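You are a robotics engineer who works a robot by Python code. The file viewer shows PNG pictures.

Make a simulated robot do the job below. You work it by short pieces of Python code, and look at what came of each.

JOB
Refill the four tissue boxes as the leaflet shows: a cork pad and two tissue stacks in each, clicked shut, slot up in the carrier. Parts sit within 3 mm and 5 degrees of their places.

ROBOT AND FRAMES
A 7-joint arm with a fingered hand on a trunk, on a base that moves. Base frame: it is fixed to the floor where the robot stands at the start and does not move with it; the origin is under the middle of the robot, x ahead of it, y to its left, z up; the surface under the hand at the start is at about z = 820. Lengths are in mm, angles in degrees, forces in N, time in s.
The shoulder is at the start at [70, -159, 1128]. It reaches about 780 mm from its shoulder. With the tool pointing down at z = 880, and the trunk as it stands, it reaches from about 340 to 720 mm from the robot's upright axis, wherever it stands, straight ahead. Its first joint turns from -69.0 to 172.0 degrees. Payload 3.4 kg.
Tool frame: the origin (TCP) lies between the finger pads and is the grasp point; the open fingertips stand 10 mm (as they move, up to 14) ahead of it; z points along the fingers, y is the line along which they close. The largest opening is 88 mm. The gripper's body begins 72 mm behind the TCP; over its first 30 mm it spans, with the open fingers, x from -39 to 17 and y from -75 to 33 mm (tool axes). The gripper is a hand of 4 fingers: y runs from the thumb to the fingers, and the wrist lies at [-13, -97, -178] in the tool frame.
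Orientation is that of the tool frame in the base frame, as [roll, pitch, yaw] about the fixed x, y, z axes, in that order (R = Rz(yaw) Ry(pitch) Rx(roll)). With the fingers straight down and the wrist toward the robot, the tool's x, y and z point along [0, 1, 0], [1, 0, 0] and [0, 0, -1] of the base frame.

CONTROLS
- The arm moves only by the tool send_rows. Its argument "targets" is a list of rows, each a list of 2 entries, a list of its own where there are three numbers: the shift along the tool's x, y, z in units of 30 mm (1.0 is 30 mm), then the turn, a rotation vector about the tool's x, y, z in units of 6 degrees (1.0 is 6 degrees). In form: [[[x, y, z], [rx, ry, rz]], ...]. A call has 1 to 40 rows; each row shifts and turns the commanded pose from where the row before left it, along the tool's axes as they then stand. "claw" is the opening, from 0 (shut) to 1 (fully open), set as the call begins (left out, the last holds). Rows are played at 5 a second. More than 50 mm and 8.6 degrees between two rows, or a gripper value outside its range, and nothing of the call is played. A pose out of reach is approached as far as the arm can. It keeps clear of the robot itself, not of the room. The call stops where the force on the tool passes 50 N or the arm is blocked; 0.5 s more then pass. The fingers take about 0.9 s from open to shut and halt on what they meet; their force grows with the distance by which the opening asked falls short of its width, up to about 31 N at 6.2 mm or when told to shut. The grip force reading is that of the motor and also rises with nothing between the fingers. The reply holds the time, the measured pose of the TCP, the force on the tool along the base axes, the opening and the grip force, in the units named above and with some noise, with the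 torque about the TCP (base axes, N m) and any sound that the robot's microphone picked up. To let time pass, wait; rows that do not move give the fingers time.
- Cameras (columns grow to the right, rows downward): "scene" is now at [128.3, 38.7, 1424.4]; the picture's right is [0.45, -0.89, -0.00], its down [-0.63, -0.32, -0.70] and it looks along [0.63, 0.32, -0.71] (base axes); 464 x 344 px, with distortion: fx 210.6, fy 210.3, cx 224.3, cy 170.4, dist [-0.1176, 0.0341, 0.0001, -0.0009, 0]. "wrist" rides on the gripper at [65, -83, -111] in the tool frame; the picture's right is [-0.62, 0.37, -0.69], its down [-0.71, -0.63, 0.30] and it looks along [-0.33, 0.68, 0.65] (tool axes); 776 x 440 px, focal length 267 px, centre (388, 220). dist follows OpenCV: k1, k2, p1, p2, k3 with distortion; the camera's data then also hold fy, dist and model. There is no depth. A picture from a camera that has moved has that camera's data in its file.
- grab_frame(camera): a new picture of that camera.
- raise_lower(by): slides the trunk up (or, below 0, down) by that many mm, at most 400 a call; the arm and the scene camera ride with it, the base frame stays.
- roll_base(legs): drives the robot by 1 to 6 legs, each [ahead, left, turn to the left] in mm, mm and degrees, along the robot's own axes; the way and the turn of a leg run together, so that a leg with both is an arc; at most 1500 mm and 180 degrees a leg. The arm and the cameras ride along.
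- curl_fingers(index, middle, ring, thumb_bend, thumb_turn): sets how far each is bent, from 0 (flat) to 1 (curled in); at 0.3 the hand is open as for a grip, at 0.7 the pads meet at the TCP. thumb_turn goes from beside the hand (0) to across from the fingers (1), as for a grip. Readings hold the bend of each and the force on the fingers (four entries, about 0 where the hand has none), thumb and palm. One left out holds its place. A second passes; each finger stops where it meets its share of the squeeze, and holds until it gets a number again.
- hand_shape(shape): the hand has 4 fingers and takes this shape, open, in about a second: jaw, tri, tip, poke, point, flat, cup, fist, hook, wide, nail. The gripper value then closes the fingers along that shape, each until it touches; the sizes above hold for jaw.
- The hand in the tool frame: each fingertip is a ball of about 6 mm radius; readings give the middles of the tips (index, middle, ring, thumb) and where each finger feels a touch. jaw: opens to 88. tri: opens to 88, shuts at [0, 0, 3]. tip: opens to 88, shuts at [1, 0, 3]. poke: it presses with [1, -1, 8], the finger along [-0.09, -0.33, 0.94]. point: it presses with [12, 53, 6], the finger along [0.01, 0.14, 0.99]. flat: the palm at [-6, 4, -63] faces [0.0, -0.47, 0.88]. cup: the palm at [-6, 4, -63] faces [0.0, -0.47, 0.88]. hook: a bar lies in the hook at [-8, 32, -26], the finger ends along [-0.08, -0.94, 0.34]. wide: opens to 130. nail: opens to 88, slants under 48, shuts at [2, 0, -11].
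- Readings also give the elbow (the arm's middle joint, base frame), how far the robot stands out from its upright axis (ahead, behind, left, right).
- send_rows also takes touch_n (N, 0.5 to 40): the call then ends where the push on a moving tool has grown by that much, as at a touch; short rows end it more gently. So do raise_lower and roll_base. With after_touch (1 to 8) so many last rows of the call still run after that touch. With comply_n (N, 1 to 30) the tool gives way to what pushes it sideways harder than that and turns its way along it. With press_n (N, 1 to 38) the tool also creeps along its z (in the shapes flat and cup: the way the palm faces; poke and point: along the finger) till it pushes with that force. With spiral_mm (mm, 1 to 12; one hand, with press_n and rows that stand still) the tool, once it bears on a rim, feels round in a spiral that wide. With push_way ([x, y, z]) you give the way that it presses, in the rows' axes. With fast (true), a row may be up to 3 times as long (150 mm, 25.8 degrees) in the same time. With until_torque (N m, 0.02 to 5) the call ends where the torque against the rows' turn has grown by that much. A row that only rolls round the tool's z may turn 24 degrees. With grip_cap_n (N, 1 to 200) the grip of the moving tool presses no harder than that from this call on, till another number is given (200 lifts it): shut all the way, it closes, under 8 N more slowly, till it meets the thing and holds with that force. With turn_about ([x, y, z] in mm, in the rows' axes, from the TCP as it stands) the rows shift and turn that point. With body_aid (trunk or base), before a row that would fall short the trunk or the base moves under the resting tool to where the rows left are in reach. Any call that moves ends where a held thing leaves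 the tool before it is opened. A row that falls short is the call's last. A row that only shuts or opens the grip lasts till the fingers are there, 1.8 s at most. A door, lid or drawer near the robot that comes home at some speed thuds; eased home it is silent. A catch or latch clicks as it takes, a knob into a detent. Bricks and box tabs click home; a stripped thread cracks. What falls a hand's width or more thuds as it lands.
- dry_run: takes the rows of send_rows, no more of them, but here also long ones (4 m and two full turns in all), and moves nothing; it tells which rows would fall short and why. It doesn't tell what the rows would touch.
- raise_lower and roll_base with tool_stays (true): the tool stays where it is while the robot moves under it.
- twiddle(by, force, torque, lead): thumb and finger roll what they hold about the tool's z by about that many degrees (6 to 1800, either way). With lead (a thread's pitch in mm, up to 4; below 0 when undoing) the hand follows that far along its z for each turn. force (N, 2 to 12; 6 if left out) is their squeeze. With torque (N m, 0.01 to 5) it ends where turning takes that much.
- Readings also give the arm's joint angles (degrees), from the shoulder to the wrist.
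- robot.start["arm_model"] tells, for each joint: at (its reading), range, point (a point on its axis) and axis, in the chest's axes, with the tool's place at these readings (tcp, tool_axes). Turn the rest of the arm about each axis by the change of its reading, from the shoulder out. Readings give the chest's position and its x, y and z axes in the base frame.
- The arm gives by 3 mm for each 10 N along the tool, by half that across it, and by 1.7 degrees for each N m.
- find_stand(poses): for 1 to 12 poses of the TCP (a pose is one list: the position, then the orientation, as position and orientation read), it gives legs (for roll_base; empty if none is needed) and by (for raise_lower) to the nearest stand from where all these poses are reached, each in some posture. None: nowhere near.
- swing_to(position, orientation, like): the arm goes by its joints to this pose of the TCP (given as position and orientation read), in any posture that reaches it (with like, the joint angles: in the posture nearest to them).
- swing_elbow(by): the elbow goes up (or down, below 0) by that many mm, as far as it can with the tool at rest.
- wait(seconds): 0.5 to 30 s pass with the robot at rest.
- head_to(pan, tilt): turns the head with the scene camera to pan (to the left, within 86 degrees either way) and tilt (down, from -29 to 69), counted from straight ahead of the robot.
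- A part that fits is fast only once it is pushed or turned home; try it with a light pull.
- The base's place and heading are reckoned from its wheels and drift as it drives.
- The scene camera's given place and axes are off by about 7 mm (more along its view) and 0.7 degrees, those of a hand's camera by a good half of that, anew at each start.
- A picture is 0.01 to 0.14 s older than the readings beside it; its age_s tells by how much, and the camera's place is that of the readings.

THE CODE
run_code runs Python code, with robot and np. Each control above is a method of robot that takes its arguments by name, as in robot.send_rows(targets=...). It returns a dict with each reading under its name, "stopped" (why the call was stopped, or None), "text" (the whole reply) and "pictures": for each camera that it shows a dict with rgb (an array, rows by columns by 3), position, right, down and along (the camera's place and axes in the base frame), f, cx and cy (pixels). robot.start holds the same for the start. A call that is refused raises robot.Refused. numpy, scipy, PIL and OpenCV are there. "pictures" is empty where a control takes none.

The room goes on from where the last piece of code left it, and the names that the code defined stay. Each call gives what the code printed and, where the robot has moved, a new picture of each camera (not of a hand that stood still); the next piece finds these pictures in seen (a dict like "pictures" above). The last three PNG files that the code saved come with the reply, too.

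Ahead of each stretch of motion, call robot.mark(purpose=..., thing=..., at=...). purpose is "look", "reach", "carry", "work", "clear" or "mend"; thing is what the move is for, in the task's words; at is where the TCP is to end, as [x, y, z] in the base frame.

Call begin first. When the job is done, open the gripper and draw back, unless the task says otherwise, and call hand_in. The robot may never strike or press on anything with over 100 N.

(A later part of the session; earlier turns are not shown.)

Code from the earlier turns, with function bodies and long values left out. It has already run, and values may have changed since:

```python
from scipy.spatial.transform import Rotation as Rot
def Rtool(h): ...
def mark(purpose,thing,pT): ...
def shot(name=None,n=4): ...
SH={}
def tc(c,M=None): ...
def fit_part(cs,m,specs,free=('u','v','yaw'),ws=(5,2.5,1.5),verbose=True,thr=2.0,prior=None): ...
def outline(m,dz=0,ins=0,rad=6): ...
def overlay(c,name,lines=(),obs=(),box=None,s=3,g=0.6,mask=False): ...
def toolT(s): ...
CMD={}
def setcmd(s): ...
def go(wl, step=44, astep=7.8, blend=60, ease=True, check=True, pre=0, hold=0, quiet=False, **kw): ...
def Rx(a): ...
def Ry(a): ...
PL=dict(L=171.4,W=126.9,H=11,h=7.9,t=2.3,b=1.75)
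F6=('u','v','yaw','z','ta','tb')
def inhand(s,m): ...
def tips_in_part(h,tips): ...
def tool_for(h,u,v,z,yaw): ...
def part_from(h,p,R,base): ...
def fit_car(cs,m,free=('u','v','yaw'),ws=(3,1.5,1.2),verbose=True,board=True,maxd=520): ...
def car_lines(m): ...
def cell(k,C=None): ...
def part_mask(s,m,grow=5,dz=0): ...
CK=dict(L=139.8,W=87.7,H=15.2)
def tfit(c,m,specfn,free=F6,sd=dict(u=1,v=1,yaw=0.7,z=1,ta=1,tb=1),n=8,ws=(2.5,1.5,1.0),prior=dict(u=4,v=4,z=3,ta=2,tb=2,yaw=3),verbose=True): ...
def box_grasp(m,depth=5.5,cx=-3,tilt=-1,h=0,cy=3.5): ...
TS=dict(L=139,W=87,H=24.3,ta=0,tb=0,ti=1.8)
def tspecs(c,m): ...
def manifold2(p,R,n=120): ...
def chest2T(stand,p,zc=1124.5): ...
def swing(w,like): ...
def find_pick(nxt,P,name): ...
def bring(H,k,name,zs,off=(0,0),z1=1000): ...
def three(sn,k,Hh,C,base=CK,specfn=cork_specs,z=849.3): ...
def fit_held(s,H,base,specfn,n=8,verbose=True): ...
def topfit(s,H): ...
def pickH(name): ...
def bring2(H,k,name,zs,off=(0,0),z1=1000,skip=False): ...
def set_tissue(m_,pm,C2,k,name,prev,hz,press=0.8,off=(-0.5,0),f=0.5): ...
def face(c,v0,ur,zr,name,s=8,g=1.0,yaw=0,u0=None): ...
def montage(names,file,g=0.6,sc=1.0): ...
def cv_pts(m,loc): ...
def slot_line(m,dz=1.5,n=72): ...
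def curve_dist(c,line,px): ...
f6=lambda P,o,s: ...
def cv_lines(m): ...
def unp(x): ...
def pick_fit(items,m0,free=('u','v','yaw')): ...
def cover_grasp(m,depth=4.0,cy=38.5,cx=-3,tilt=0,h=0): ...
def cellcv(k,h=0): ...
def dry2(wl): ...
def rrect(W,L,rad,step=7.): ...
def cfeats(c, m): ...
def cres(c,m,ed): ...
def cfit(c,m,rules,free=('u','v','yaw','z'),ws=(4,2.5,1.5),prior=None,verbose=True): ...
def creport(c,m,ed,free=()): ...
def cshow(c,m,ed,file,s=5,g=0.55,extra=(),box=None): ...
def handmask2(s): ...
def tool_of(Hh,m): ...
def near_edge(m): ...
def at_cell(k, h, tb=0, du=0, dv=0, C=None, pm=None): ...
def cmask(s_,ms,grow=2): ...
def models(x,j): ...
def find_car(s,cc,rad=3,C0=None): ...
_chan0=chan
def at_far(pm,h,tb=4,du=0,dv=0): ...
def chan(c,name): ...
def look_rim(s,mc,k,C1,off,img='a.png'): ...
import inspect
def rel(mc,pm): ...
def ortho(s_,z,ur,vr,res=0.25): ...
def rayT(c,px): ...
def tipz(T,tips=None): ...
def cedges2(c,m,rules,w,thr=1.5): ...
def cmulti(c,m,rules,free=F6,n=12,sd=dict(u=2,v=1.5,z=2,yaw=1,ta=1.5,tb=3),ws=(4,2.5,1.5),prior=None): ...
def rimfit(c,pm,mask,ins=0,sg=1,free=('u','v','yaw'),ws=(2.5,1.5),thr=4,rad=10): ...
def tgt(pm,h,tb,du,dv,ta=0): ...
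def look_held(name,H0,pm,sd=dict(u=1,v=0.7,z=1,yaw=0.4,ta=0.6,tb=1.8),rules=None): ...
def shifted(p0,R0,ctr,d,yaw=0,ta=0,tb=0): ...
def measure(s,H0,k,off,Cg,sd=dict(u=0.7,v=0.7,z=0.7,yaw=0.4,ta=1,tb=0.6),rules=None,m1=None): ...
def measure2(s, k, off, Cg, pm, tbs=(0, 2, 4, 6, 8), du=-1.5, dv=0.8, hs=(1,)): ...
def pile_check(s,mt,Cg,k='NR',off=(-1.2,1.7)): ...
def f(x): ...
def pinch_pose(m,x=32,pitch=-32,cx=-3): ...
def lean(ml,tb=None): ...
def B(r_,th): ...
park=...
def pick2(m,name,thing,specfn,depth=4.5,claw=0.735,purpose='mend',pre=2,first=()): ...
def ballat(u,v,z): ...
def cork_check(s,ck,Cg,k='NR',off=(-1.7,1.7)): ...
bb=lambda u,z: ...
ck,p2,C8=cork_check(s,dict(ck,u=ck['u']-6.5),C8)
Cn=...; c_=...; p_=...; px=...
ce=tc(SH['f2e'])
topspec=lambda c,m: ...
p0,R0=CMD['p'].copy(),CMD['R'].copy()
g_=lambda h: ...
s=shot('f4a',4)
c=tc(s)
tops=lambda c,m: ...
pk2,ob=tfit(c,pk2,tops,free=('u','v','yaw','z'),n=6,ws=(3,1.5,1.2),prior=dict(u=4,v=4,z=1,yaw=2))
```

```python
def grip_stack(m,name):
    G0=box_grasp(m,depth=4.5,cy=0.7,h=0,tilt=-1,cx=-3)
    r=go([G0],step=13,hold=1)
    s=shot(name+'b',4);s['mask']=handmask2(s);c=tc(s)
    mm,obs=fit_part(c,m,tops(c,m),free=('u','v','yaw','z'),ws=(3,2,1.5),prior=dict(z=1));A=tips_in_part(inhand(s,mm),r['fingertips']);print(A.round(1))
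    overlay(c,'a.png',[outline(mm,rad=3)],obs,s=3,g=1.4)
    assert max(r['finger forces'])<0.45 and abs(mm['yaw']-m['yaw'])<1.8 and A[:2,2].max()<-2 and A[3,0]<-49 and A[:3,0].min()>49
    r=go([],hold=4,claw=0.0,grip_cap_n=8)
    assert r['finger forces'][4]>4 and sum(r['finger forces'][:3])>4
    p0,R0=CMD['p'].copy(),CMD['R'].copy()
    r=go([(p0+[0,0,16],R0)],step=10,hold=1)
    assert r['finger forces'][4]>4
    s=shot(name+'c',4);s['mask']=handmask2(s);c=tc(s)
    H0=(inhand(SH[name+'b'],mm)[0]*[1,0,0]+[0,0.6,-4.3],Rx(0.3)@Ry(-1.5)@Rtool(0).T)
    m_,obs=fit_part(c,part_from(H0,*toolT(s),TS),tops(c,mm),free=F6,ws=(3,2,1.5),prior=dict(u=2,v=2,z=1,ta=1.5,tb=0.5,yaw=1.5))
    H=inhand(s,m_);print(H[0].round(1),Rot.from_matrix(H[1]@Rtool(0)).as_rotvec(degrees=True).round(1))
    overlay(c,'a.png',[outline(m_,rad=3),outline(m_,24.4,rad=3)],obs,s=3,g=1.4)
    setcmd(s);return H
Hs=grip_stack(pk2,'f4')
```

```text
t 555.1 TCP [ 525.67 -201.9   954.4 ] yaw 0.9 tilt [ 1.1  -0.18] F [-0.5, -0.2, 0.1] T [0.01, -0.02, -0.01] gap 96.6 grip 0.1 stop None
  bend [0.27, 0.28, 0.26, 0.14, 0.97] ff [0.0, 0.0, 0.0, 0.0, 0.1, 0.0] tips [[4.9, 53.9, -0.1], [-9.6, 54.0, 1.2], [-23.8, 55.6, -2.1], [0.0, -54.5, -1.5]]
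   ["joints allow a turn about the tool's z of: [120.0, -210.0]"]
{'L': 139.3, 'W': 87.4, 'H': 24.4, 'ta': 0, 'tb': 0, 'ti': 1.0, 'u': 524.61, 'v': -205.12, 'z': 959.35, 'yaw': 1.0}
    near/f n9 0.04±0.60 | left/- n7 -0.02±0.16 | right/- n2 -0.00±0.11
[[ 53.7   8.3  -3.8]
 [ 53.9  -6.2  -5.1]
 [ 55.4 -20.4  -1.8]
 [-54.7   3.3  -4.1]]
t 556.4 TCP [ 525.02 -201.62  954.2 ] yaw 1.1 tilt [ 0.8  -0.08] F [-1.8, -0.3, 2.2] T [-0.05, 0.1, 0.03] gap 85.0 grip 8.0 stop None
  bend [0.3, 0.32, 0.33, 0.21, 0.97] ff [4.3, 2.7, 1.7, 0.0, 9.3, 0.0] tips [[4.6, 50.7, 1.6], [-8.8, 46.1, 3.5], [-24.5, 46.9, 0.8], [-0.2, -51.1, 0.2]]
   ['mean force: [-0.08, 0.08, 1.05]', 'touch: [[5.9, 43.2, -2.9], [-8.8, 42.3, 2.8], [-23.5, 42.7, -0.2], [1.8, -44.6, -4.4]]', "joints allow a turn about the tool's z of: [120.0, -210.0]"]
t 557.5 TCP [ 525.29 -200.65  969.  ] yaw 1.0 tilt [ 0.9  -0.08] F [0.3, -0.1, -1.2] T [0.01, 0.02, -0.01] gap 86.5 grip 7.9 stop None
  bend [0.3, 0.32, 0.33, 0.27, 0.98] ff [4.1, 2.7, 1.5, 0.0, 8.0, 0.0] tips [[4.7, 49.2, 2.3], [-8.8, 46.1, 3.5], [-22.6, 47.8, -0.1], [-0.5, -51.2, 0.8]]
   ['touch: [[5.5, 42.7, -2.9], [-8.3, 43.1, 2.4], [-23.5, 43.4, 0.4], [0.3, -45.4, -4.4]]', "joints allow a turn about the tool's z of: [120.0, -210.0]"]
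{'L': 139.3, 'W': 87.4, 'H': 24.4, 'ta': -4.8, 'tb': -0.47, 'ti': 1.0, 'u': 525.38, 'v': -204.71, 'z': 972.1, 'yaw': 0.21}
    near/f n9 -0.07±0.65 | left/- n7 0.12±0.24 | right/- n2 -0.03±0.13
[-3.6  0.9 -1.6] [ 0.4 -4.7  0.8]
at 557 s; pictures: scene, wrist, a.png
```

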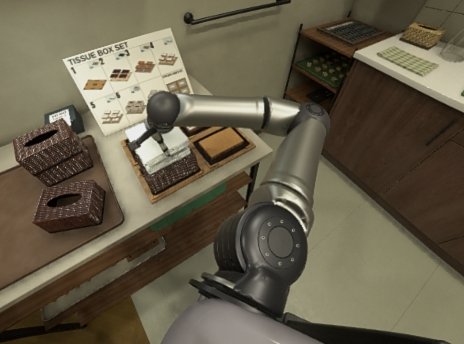

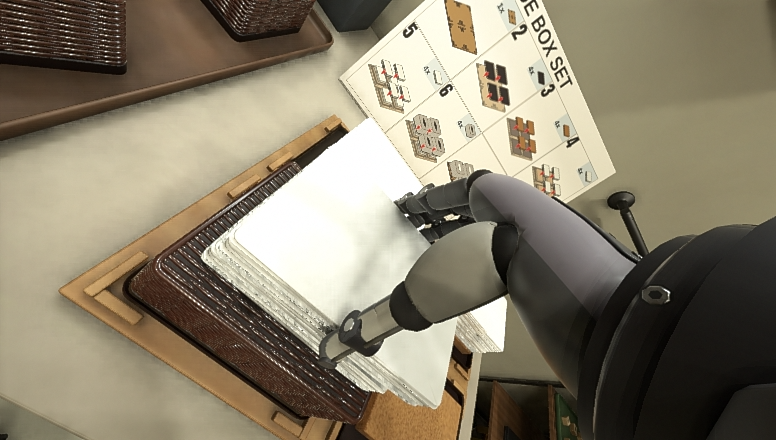

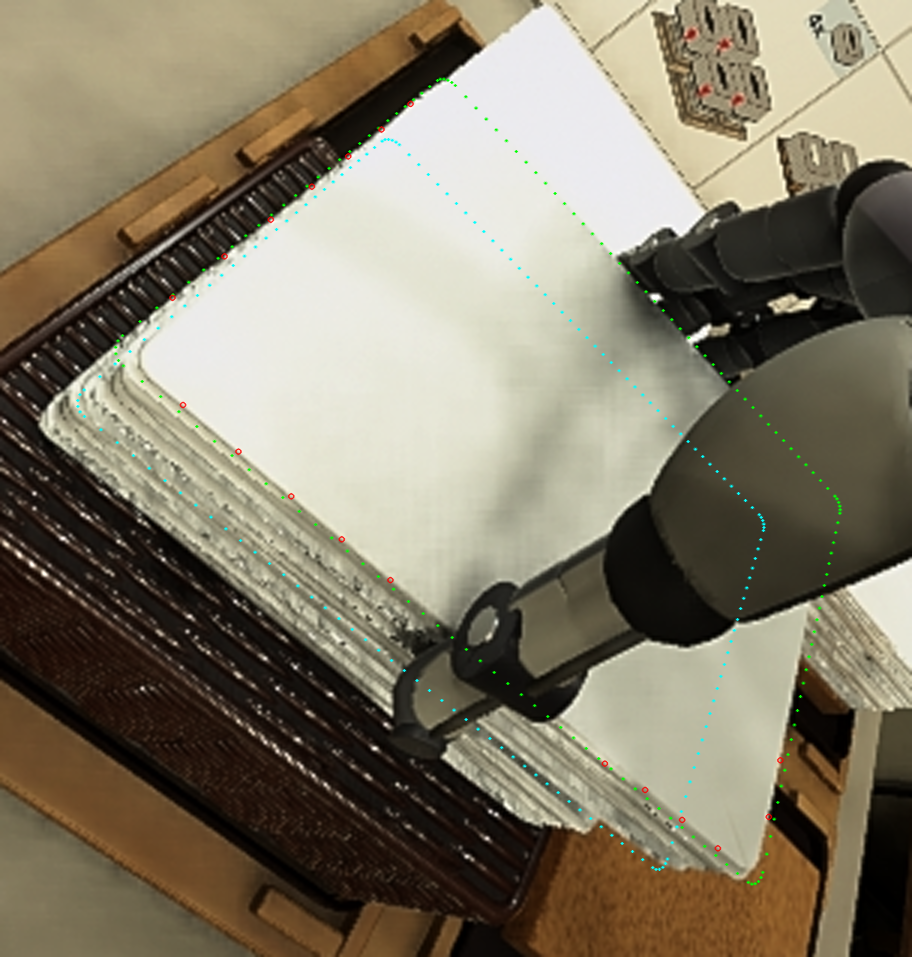

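```python
Hs=(np.array([-3.2,0.7,-3.4]),Rot.from_rotvec([-0.2,-2.8,0.8],degrees=True).as_matrix()@Rtool(0).T)
def to_NR(Hs,ztop,name,thing):
    p0,R0=CMD['p'].copy(),CMD['R'].copy();u,v,y=523.0,-411.8,-0.55
    T1=tool_for(Hs,u,v,975,y);T2=tool_for(Hs,u,v,ztop+30,y);T3=tool_for(Hs,u,v,ztop+7,y)
    mark('mend',thing,T3[0]-[0,0,7])
    r=go([(p0+[0,-10,8],R0),(np.r_[T1[0][:2],p0[2]+6],T1[1]),T2,T3],step=34,blend=[6,30,15],hold=2)
    assert r['finger forces'][4]>4
    s=shot(name,6);s['mask']=handmask2(s);setcmd(s);c=tc(s)
    m_,obs=fit_part(c,part_from(Hs,*toolT(s),TS),tops(c,part_from(Hs,*toolT(s),TS)),free=F6,ws=(4,2.5,1.5),prior=dict(u=3,v=3,z=1,ta=1.5,tb=0.6,yaw=1.5))
    cc=dict(c,mask=c['mask']|part_mask(s,dict(m_,H=m_['z']-835),3))
    Cn=fit_car(cc,dict(C8,u=604.5,v=-308.3,z=836.5),free=('u','v','z','yaw'),ws=(3,2,1.2,1.0),board=False)[0];u,v,y=cell('NR',Cn)
    pp=dict(PL,u=u-1.4,v=v+1.65,z=Cn['z']+5.6,yaw=y,ta=0,tb=0)
    overlay(c,'a.png',[outline(m_,rad=3),outline(m_,24.4,rad=3),outline(pp,rad=10),outline(dict(CK,u=u-0.7,v=v+1.2,z=pp['z']+7.3,yaw=y-0.45),15.2,rad=1)],obs,s=3,g=0.9,box=(60,80,500,440))
    print('cell',round(u,2),round(v,2),'stack-cell',round(m_['u']-u,2),round(m_['v']-v,2),'height over carrier',round(m_['z']-Cn['z'],1))
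    return s,m_,pp,Cn
s,m_,pp,C8=to_NR(Hs,874.5,'f4d','lower tissue stack: back onto the cork')
```

```text
t 561.1 TCP [ 524.08 -409.52  875.4 ] yaw 0.1 tilt [0.39 2.9 ] F [-0.2, -0.2, -0.2] T [0.0, 0.01, 0.01] gap 86.9 grip 7.9 stop None
  bend [0.3, 0.32, 0.33, 0.33, 0.97] ff [4.1, 2.3, 1.6, 0.0, 8.0, 0.0] tips [[4.7, 49.2, 2.3], [-8.8, 46.1, 3.5], [-22.3, 46.7, -0.4], [-0.5, -51.2, 0.8]]
   ['mean force: [0.36, 0.08, -0.42]', 'touch: [[4.8, 42.6, -2.3], [-8.2, 43.7, 2.9], [-23.1, 42.3, 0.2], [0.4, -44.6, -4.0]]', "joints allow a turn about the tool's z of: [170.0, -160.0]"]
{'L': 139.3, 'W': 87.4, 'H': 24.4, 'ta': -0.06, 'tb': -0.44, 'ti': 1.0, 'u': 524.64, 'v': -412.31, 'z': 879.34, 'yaw': -0.29}
    far/- n4 -0.00±0.09 | near/f n9 -0.05±0.60 | left/- n7 0.05±0.18 | right/- n2 -0.01±0.13
{'u': 604.93, 'v': -308.2, 'z': 837.07, 'yaw': -0.48} n 50 mad 0.25
    {'ui': (6, 0.3), 'uo': (6, 0.21), 'vi': (17, -0.09), 'vo': (21, 0.36)}
cell 523.74 -412.8 stack-cell 0.9 0.48 height over carrier 42.3
at 561 s; pictures: scene, wrist, a.png
```

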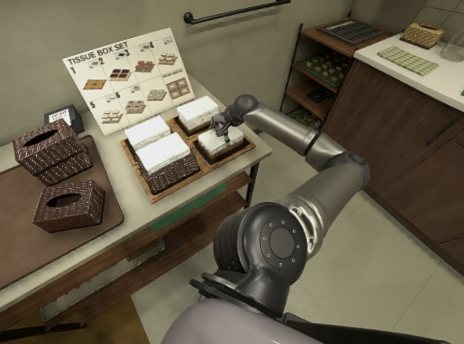

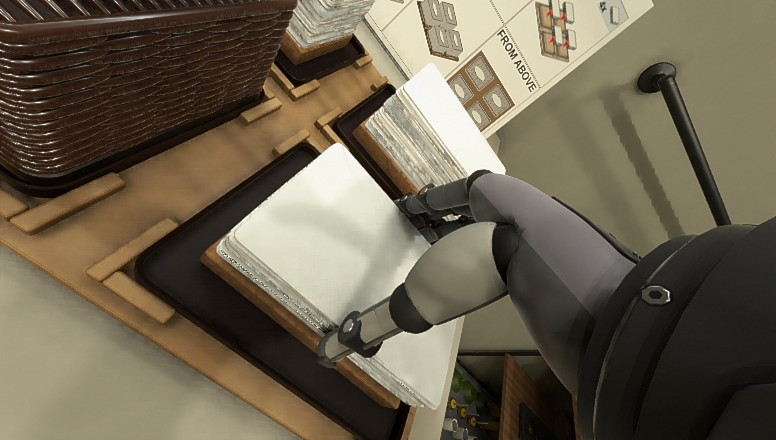

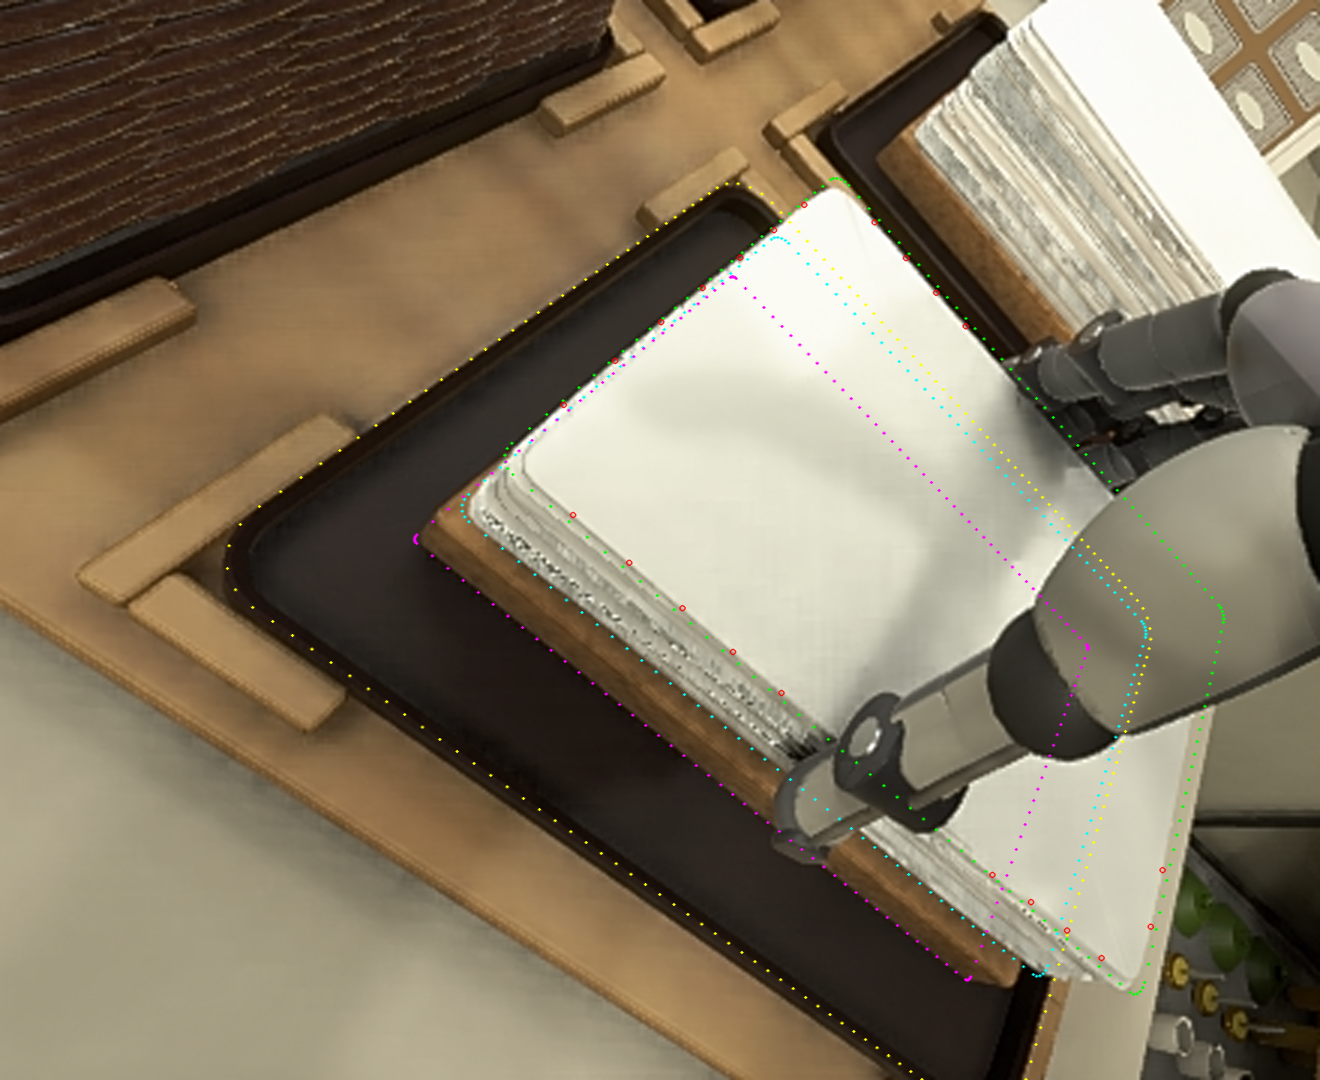

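```python
def set_NR(m_,Cn,hz,name,off=(-0.7,0.9),press=0.9):
    u,v,y=cell('NR',Cn);p0,R0=CMD['p'].copy(),CMD['R'].copy()
    d=np.array([u+off[0]-m_['u'],v+off[1]-m_['v'],Cn['z']+hz-press-m_['z']]);print('move',d.round(1))
    r=go([(p0+d*[1,1,0.35],R0),(p0+d,R0)],step=3,blend=1,hold=3)
    s=shot(name,6);s['mask']=handmask2(s);c=tc(s)
    m2=dict(m_,u=m_['u']+d[0],v=m_['v']+d[1],z=Cn['z']+hz,ta=0,tb=0)
    cc=dict(c,mask=c['mask']|part_mask(s,dict(m2,H=hz+2),3))
    Cm=fit_car(cc,Cn,free=('u','v','z','yaw'),ws=(3,2,1.2,1.0),board=False)[0];u,v,y=cell('NR',Cm)
    m2,ob=fit_part(c,dict(m2,z=Cm['z']+hz),tops(c,m2),free=('u','v','yaw','z'),ws=(3,2,1.5),prior=dict(z=1))
    print('stack-cell %.2f %.2f yaw %.2f, stack-plate %.2f %.2f, height %.1f'%(m2['u']-u,m2['v']-v,m2['yaw']-y,m2['u']-u+1.4,m2['v']-v-1.65,m2['z']-Cm['z']))
    overlay(c,'a.png',[outline(m2,rad=3),outline(m2,24.4,rad=3)],ob,s=3,g=0.9,box=(60,80,500,440))
    return m2,Cm
lo4,C8=set_NR(m_,C8,37.9,'f4e')
```

```text
move [-1.6  0.4 -5.3]
t 562.7 TCP [ 521.55 -407.78  872.2 ] yaw 0.2 tilt [0.19 3.  ] F [-0.1, 0.2, -0.6] T [-0.01, -0.05, -0.03] gap 86.9 grip 7.7 stop None
  bend [0.3, 0.32, 0.33, 0.33, 0.97] ff [4.1, 2.5, 1.7, 0.0, 7.9, 0.0] tips [[4.7, 49.2, 2.3], [-8.8, 46.1, 3.5], [-22.3, 46.7, -0.4], [-0.5, -51.2, 0.8]]
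   ['mean force: [-0.24, -0.12, 0.45]', 'touch: [[4.9, 42.4, -2.2], [-9.2, 43.6, 3.2], [-23.0, 43.1, -0.1], [0.3, -44.8, -4.0]]', "joints allow a turn about the tool's z of: [170.0, -160.0]"]
{'u': 603.73, 'v': -308.33, 'z': 837.82, 'yaw': -0.54} n 47 mad 0.22
    {'ui': (5, 0.23), 'uo': (4, 0.45), 'vi': (17, -0.18), 'vo': (21, 0.35)}
{'L': 139.3, 'W': 87.4, 'H': 24.4, 'ta': 0, 'tb': 0, 'ti': 1.0, 'u': 520.78, 'v': -411.46, 'z': 875.57, 'yaw': -0.12}
    far/- n4 -0.14±0.01 | near/f n8 0.06±0.63 | left/- n7 -0.03±0.23 | right/- n2 1.11±0.04
stack-cell -1.65 1.39 yaw 0.42, stack-plate -0.25 -0.26, height 37.8
at 563 s; pictures: scene, wrist, a.png
```

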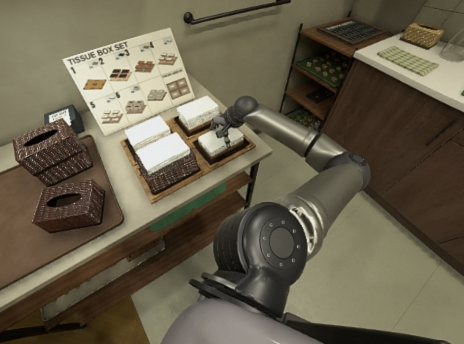

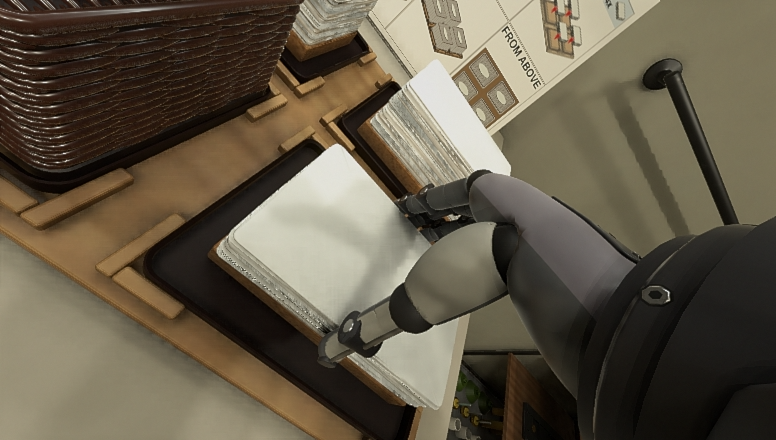

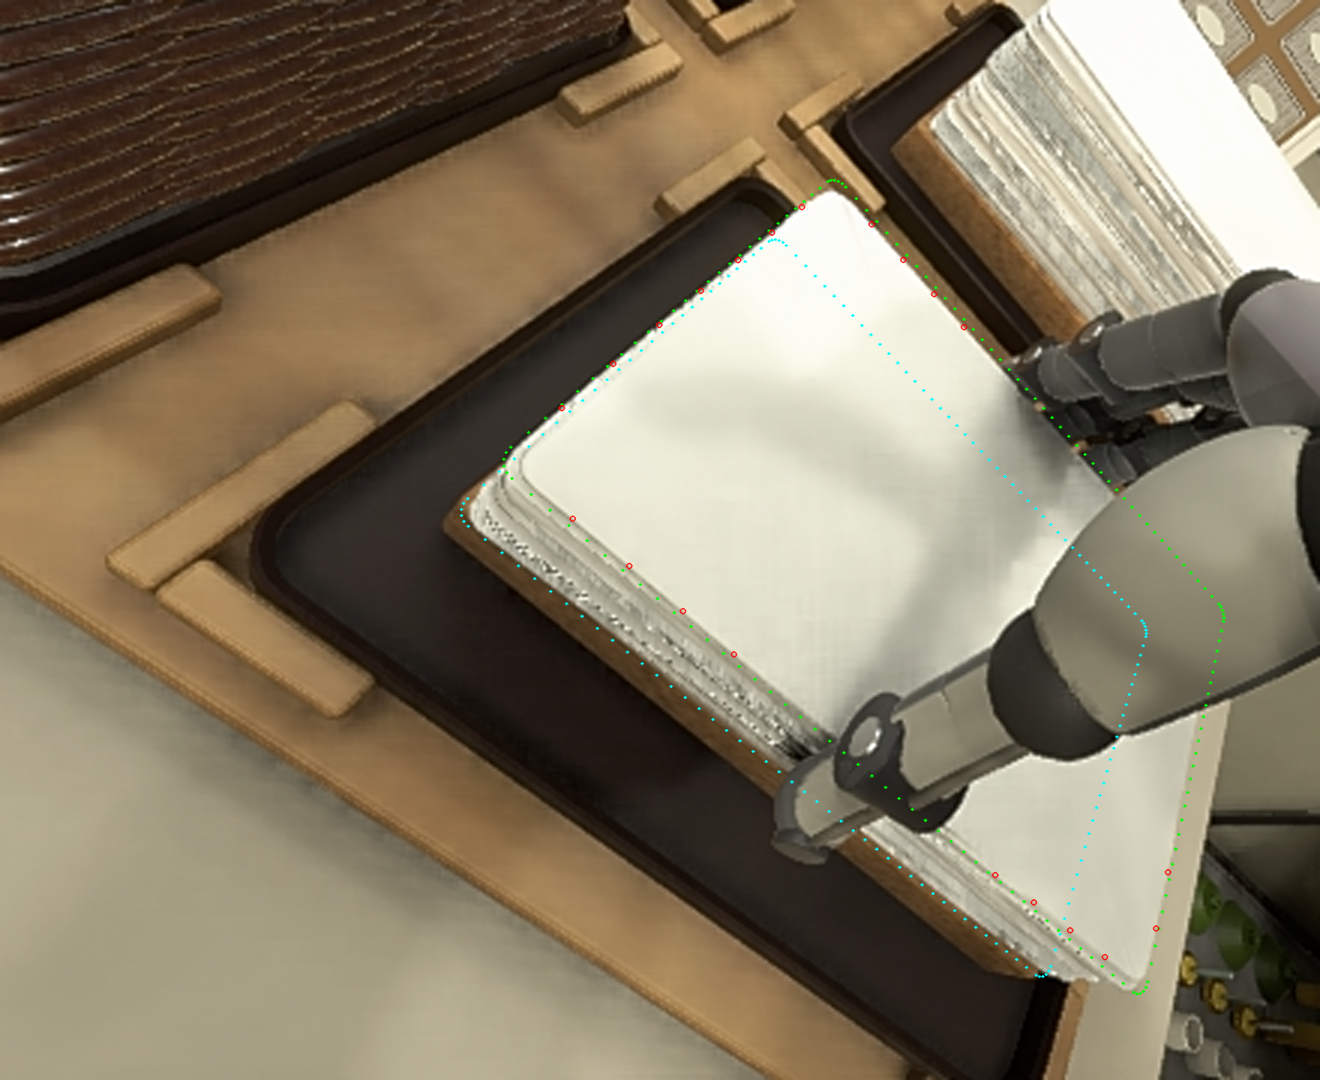

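```python
p0,R0=CMD['p'].copy(),CMD['R'].copy()
g_=lambda h:box_grasp(park,depth=4.5,cy=1.0,h=h,tilt=-1,cx=-3)
mark('mend','top tissue stack: fetch it back',g_(0)[0])
r=go([(p0+[0,0,40],R0)],step=22,pre=2,claw=0.74)
def stack_check(name,m,Cn,hz,k='NR',poff=(-1.4,1.65)):
    s=shot(name,6);s['mask']=handmask2(s);c=tc(s)
    cc=dict(c,mask=c['mask']|part_mask(s,dict(m,H=hz+2),3))
    Cm=fit_car(cc,Cn,free=('u','v','z','yaw'),ws=(3,2,1.2,1.0),board=False)[0];u,v,y=cell(k,Cm)
    m2,ob=tfit(c,dict(m,z=Cm['z']+hz),tops,free=('u','v','yaw','z'),n=5,ws=(3,2,1.2),prior=dict(u=4,v=4,z=1,yaw=2))
    print('stack-cell %.2f %.2f yaw %.2f, stack-plate %.2f %.2f, height %.1f'%(m2['u']-u,m2['v']-v,m2['yaw']-y,m2['u']-u-poff[0],m2['v']-v-poff[1],m2['z']-Cm['z']))
    overlay(c,'b.png',[outline(m2,rad=3),outline(m2,24.4,rad=3)],ob,s=3,g=0.9,box=(60,80,500,440))
    return m2,Cm
lo4,C8=stack_check('f4f',lo4,C8,37.9)
r=go([(np.r_[526,-400,968],g_(0)[1]),g_(42),g_(26)],step=42,blend=[35,10],hold=1)
s=shot('f5a',4);s['mask']=handmask2(s);c=tc(s);setcmd(s)
pk2,ob=tfit(c,park,tspecs,free=('u','v','yaw','z'),n=6,ws=(3,1.5,1.2),prior=dict(u=4,v=4,z=1,yaw=2))
overlay(c,'a.png',[outline(pk2,rad=4),outline(pk2,24.4,rad=4)],ob,s=3,g=1.4)
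```

```text
t 565.5 TCP [ 521.23 -408.21  911.6 ] yaw 0.2 tilt [0.09 3.  ] F [0.8, 0.1, -0.8] T [-0.01, -0.01, 0.01] gap 96.6 grip 0.0 stop None
  bend [0.28, 0.27, 0.27, 0.38, 0.97] ff [0.0, 0.1, 0.1, 0.0, 0.1, 0.0] tips [[5.5, 53.8, -0.2], [-9.8, 54.0, 1.0], [-24.0, 54.7, -1.9], [0.0, -54.2, -1.0]]
   ["joints allow a turn about the tool's z of: [160.0, -170.0]"]
{'u': 605.16, 'v': -307.62, 'z': 837.45, 'yaw': -0.49} n 54 mad 0.24
    {'ui': (8, 0.39), 'uo': (8, 0.26), 'vi': (16, 0.05), 'vo': (22, 0.11)}
{'L': 139.3, 'W': 87.4, 'H': 24.4, 'ta': 0, 'tb': 0, 'ti': 1.0, 'u': 521.96, 'v': -410.84, 'z': 875.89, 'yaw': 0.21}
    far/- n11 0.02±0.04 | near/f n8 0.00±0.36 | left/- n7 -0.03±0.25 | right/- n2 -0.02±0.08
   inliers 28
stack-cell -1.99 1.36 yaw 0.70, stack-plate -0.59 -0.29, height 38.4
t 568.1 TCP [ 528.94 -201.36  956.4 ] yaw -0.0 tilt [0.8 0.1] F [-0.4, -0.6, 0.2] T [0.0, 0.0, -0.01] gap 96.6 grip 0.1 stop None
  bend [0.28, 0.27, 0.27, 0.38, 0.97] ff [0.1, 0.1, 0.0, 0.0, 0.1, 0.1] tips [[5.5, 53.8, -0.2], [-9.8, 54.0, 1.0], [-24.0, 54.7, -1.9], [0.0, -54.2, -1.0]]
   ["joints allow a turn about the tool's z of: [120.0, -210.0]"]
{'L': 139.3, 'W': 87.4, 'H': 24.4, 'ta': 0, 'tb': 0, 'ti': 1.0, 'u': 530.81, 'v': -203.39, 'z': 934.26, 'yaw': 0.28}
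    far/- n10 -0.04±0.35 | near/- n8 0.42±0.20 | near/f n8 -0.75±0.40 | left/- n7 -0.03±0.18 | right/- n2 0.58±0.41
   inliers 24
at 568 s; pictures: scene, wrist, b.png, a.png
```

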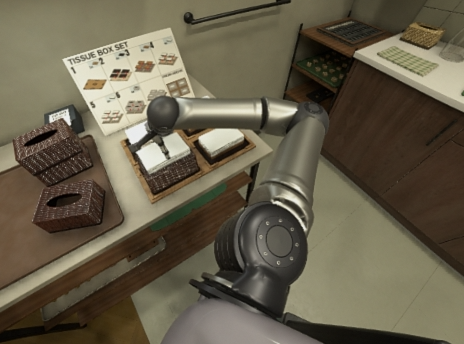

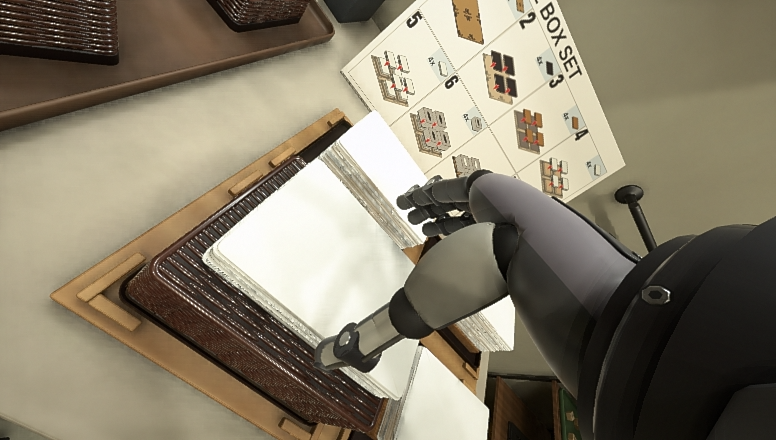

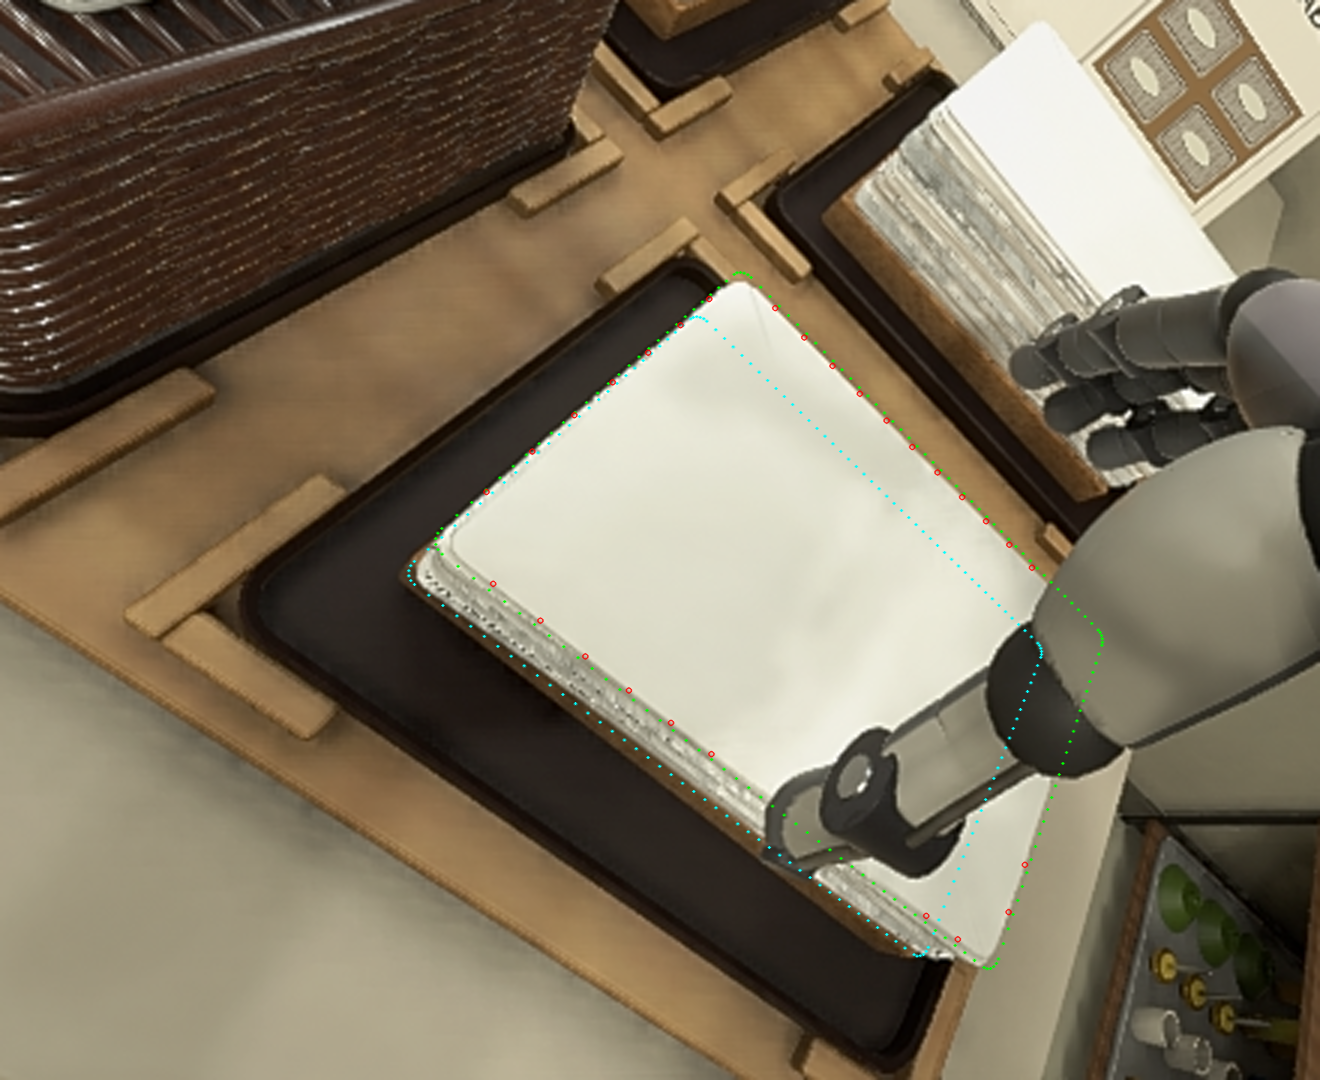

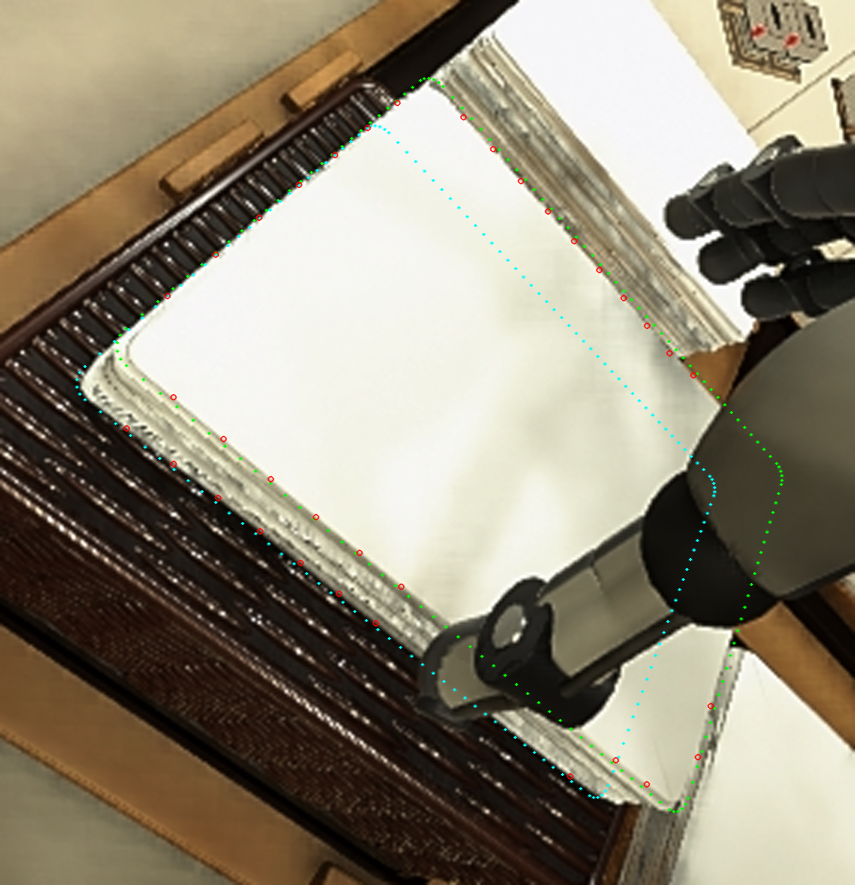

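```python
H5=grip_stack(pk2,'f5')
s,m_,pp,C8=to_NR(Hs,898.9,'f5d','top tissue stack: back onto the lower one')
```

```text
t 569.4 TCP [ 529.48 -202.76  930.7 ] yaw 0.1 tilt [ 1.2 -0.1] F [0.0, -0.3, -0.2] T [-0.02, -0.01, 0.0] gap 96.6 grip 0.1 stop None
  bend [0.28, 0.27, 0.27, 0.38, 0.97] ff [0.1, 0.0, 0.0, 0.1, 0.1, 0.1] tips [[5.5, 53.8, -0.2], [-9.8, 54.0, 1.0], [-24.0, 54.7, -1.9], [0.0, -54.2, -1.0]]
   ["joints allow a turn about the tool's z of: [120.0, -220.0]"]
{'L': 139.3, 'W': 87.4, 'H': 24.4, 'ta': 0, 'tb': 0, 'ti': 1.0, 'u': 529.86, 'v': -203.88, 'z': 934.73, 'yaw': 0.24}
    far/- n4 -0.01±0.04 | near/f n9 0.03±0.60 | left/- n7 0.01±0.25
[[ 53.2   8.   -4. ]
 [ 53.4  -7.3  -5.1]
 [ 54.  -21.5  -2.2]
 [-54.8   2.6  -5.2]]
t 571.0 TCP [ 528.24 -201.99  930.9 ] yaw 0.3 tilt [ 1.1  -0.09] F [-1.3, 1.0, 2.2] T [-0.02, 0.07, -0.01] gap 84.3 grip 8.0 stop None
  bend [0.3, 0.33, 0.33, 0.18, 0.97] ff [4.8, 2.2, 1.6, 0.0, 9.6, 0.0] tips [[5.3, 48.8, 1.7], [-9.9, 47.0, 2.7], [-22.8, 47.0, 0.6], [-0.1, -52.5, 0.9]]
   ['mean force: [-0.06, 0.04, 1.77]', 'touch: [[4.9, 43.1, -3.0], [-9.9, 41.8, 3.6], [-22.9, 41.2, 0.2], [1.3, -45.4, -3.8]]', "joints allow a turn about the tool's z of: [120.0, -220.0]"]
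t 572.0 TCP [ 529.   -202.62  944.1 ] yaw 0.0 tilt [ 1.1 -0.1] F [-0.1, -0.4, -1.4] T [0.03, -0.01, -0.01] gap 84.3 grip 8.0 stop None
  bend [0.3, 0.33, 0.33, 0.2, 0.97] ff [5.1, 2.5, 1.9, 0.0, 9.2, 0.1] tips [[5.3, 48.8, 1.7], [-9.9, 47.0, 2.7], [-22.8, 47.0, 0.6], [-0.1, -52.5, 0.9]]
   ['touch: [[4.8, 43.1, -2.2], [-10.6, 42.7, 3.3], [-22.9, 42.5, 0.7], [0.8, -45.0, -4.4]]', "joints allow a turn about the tool's z of: [120.0, -210.0]"]
{'L': 139.3, 'W': 87.4, 'H': 24.4, 'ta': -0.89, 'tb': -0.65, 'ti': 1.0, 'u': 529.19, 'v': -204.09, 'z': 948.07, 'yaw': -0.44}
    far/- n4 -0.02±0.15 | near/f n8 0.03±0.31 | left/- n7 -0.08±0.21
[-2.8 -0.6 -3.9] [ 0.4 -0.9  0.7]
t 575.6 TCP [ 520.48 -409.03  905.4 ] yaw -0.1 tilt [0.  2.6] F [-0.7, 0.6, -0.9] T [0.0, -0.02, -0.02] gap 81.1 grip 7.9 stop None
  bend [0.31, 0.33, 0.33, 0.34, 0.97] ff [4.3, 2.3, 1.9, 0.0, 8.6, 0.0] tips [[5.2, 49.2, 3.6], [-9.9, 47.0, 2.7], [-22.8, 47.0, 0.6], [0.1, -50.8, 1.2]]
   ['mean force: [-0.12, -0.03, -0.43]', 'touch: [[5.4, 42.9, -2.9], [-10.6, 42.9, 3.2], [-22.5, 42.8, 0.0], [-0.5, -45.1, -4.8]]', "joints allow a turn about the tool's z of: [160.0, -170.0]"]
{'L': 139.3, 'W': 87.4, 'H': 24.4, 'ta': 1.46, 'tb': 0.53, 'ti': 1.0, 'u': 521.3, 'v': -412.21, 'z': 907.73, 'yaw': -0.3}
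    far/- n4 -0.01±0.13 | near/f n8 -0.01±0.61 | left/- n7 -0.09±0.19 | right/- n2 0.01±0.11
{'u': 604.1, 'v': -308.52, 'z': 836.71, 'yaw': -0.49} n 50 mad 0.20
    {'ui': (6, 0.22), 'uo': (5, 0.18), 'vi': (17, 0.1), 'vo': (22, 0.09)}
cell 522.9 -413.1 stack-cell -1.59 0.89 height over carrier 71.0
at 576 s; pictures: scene, wrist, a.png
```

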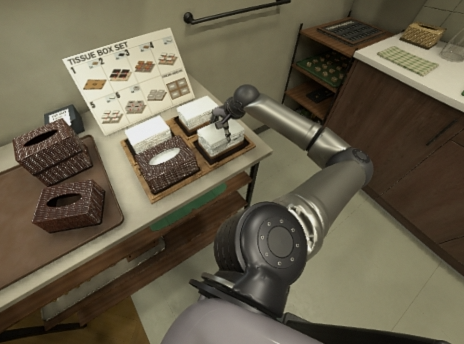

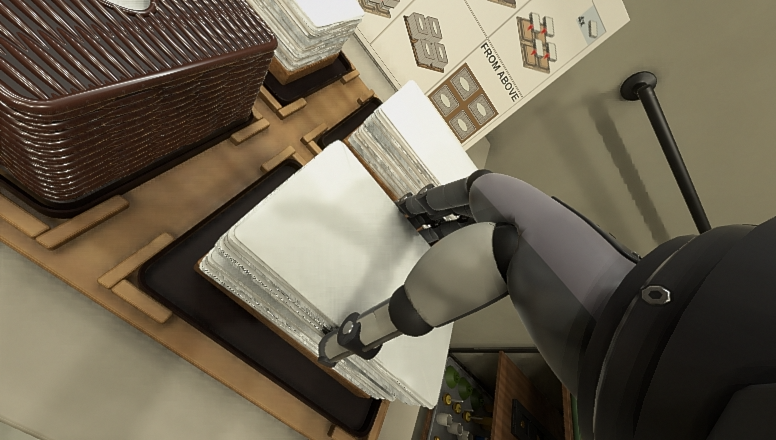

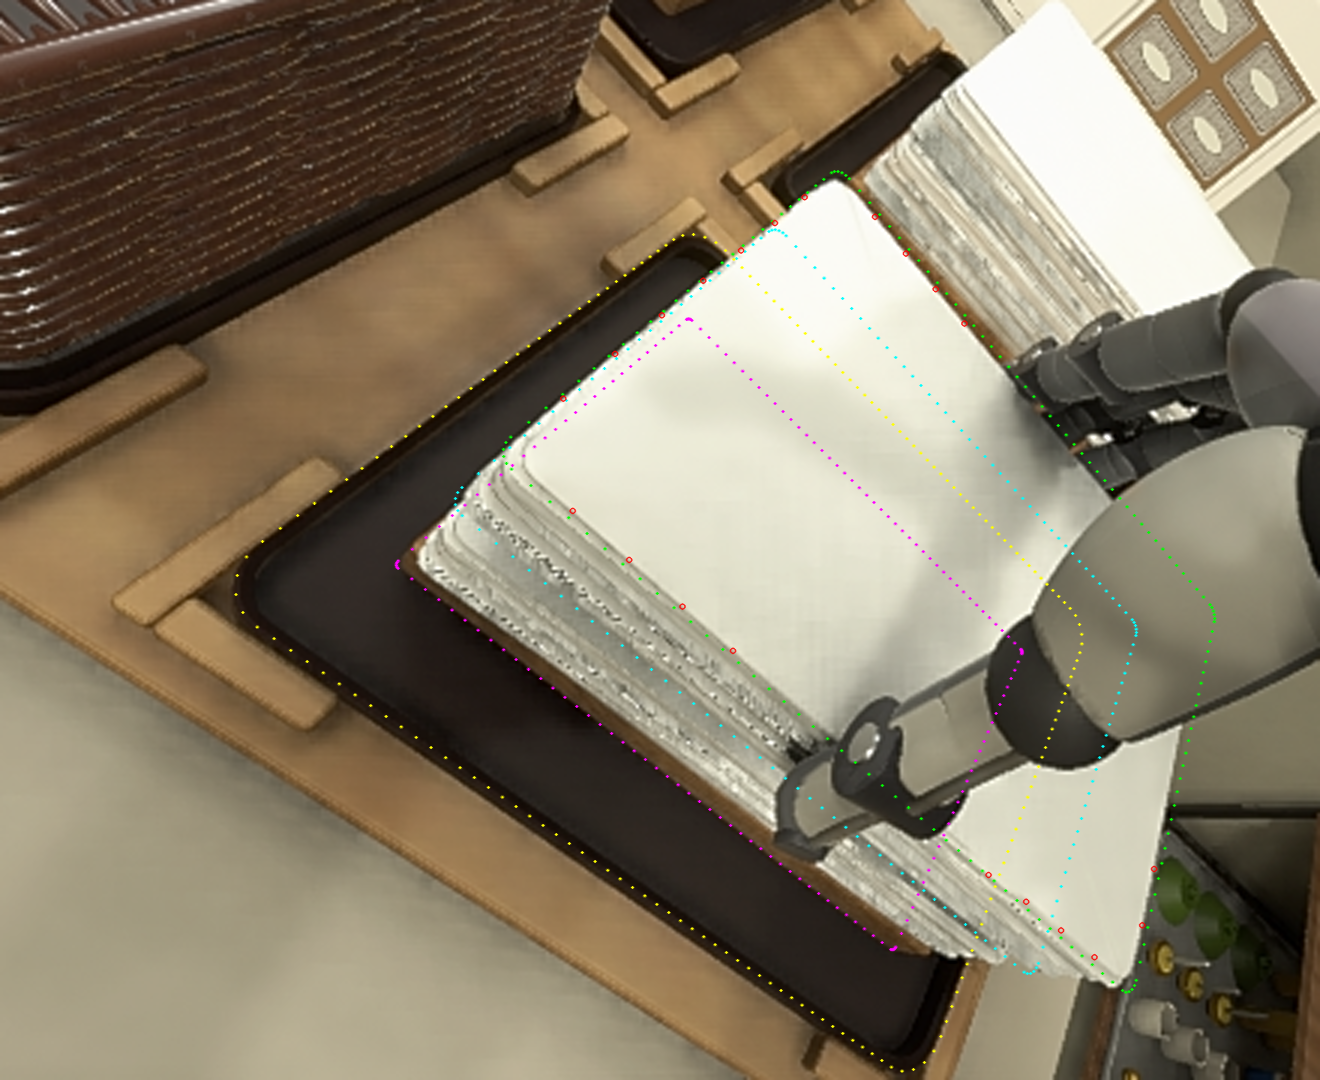

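```python
u,v,y=cell('NR',C8)
mark('carry','tissue stack',[u,v,CMD['p'][2]-9])
top5,C8=set_NR(m_,C8,62.5,'f5e',off=(-0.2,0.7))
```

```text
move [ 1.4 -0.2 -9.4]
t 577.3 TCP [ 522.55 -409.41  896.3 ] yaw 0.1 tilt [0.1 2.5] F [1.1, 0.8, 2.4] T [0.02, -0.17, 0.04] gap 86.9 grip 8.2 stop None
  bend [0.3, 0.32, 0.33, 0.3, 0.97] ff [4.0, 2.8, 2.2, 0.0, 8.4, 0.0] tips [[4.7, 48.6, 1.9], [-9.9, 47.0, 2.7], [-22.8, 47.0, 0.6], [0.1, -50.8, 1.2]]
   ['mean force: [-0.08, 0.47, 1.85]', 'touch: [[4.8, 42.9, -3.3], [-10.6, 43.3, 3.4], [-23.0, 42.5, 0.2], [0.1, -44.7, -3.6]]', "joints allow a turn about the tool's z of: [160.0, -160.0]"]
{'u': 604.07, 'v': -306.37, 'z': 837.11, 'yaw': -0.44} n 50 mad 0.16
    {'ui': (7, 0.15), 'uo': (5, 0.06), 'vi': (17, 0.01), 'vo': (21, 0.16)}
{'L': 139.3, 'W': 87.4, 'H': 24.4, 'ta': 0, 'tb': 0, 'ti': 1.0, 'u': 522.46, 'v': -410.26, 'z': 900.05, 'yaw': -0.26}
    far/- n4 -0.21±0.01 | near/f n8 0.06±0.61 | left/- n7 -0.07±0.28 | right/- n2 0.30±0.04
stack-cell -0.48 0.76 yaw 0.18, stack-plate 0.92 -0.89, height 62.9
at 577 s; pictures: scene, wrist, a.png
```

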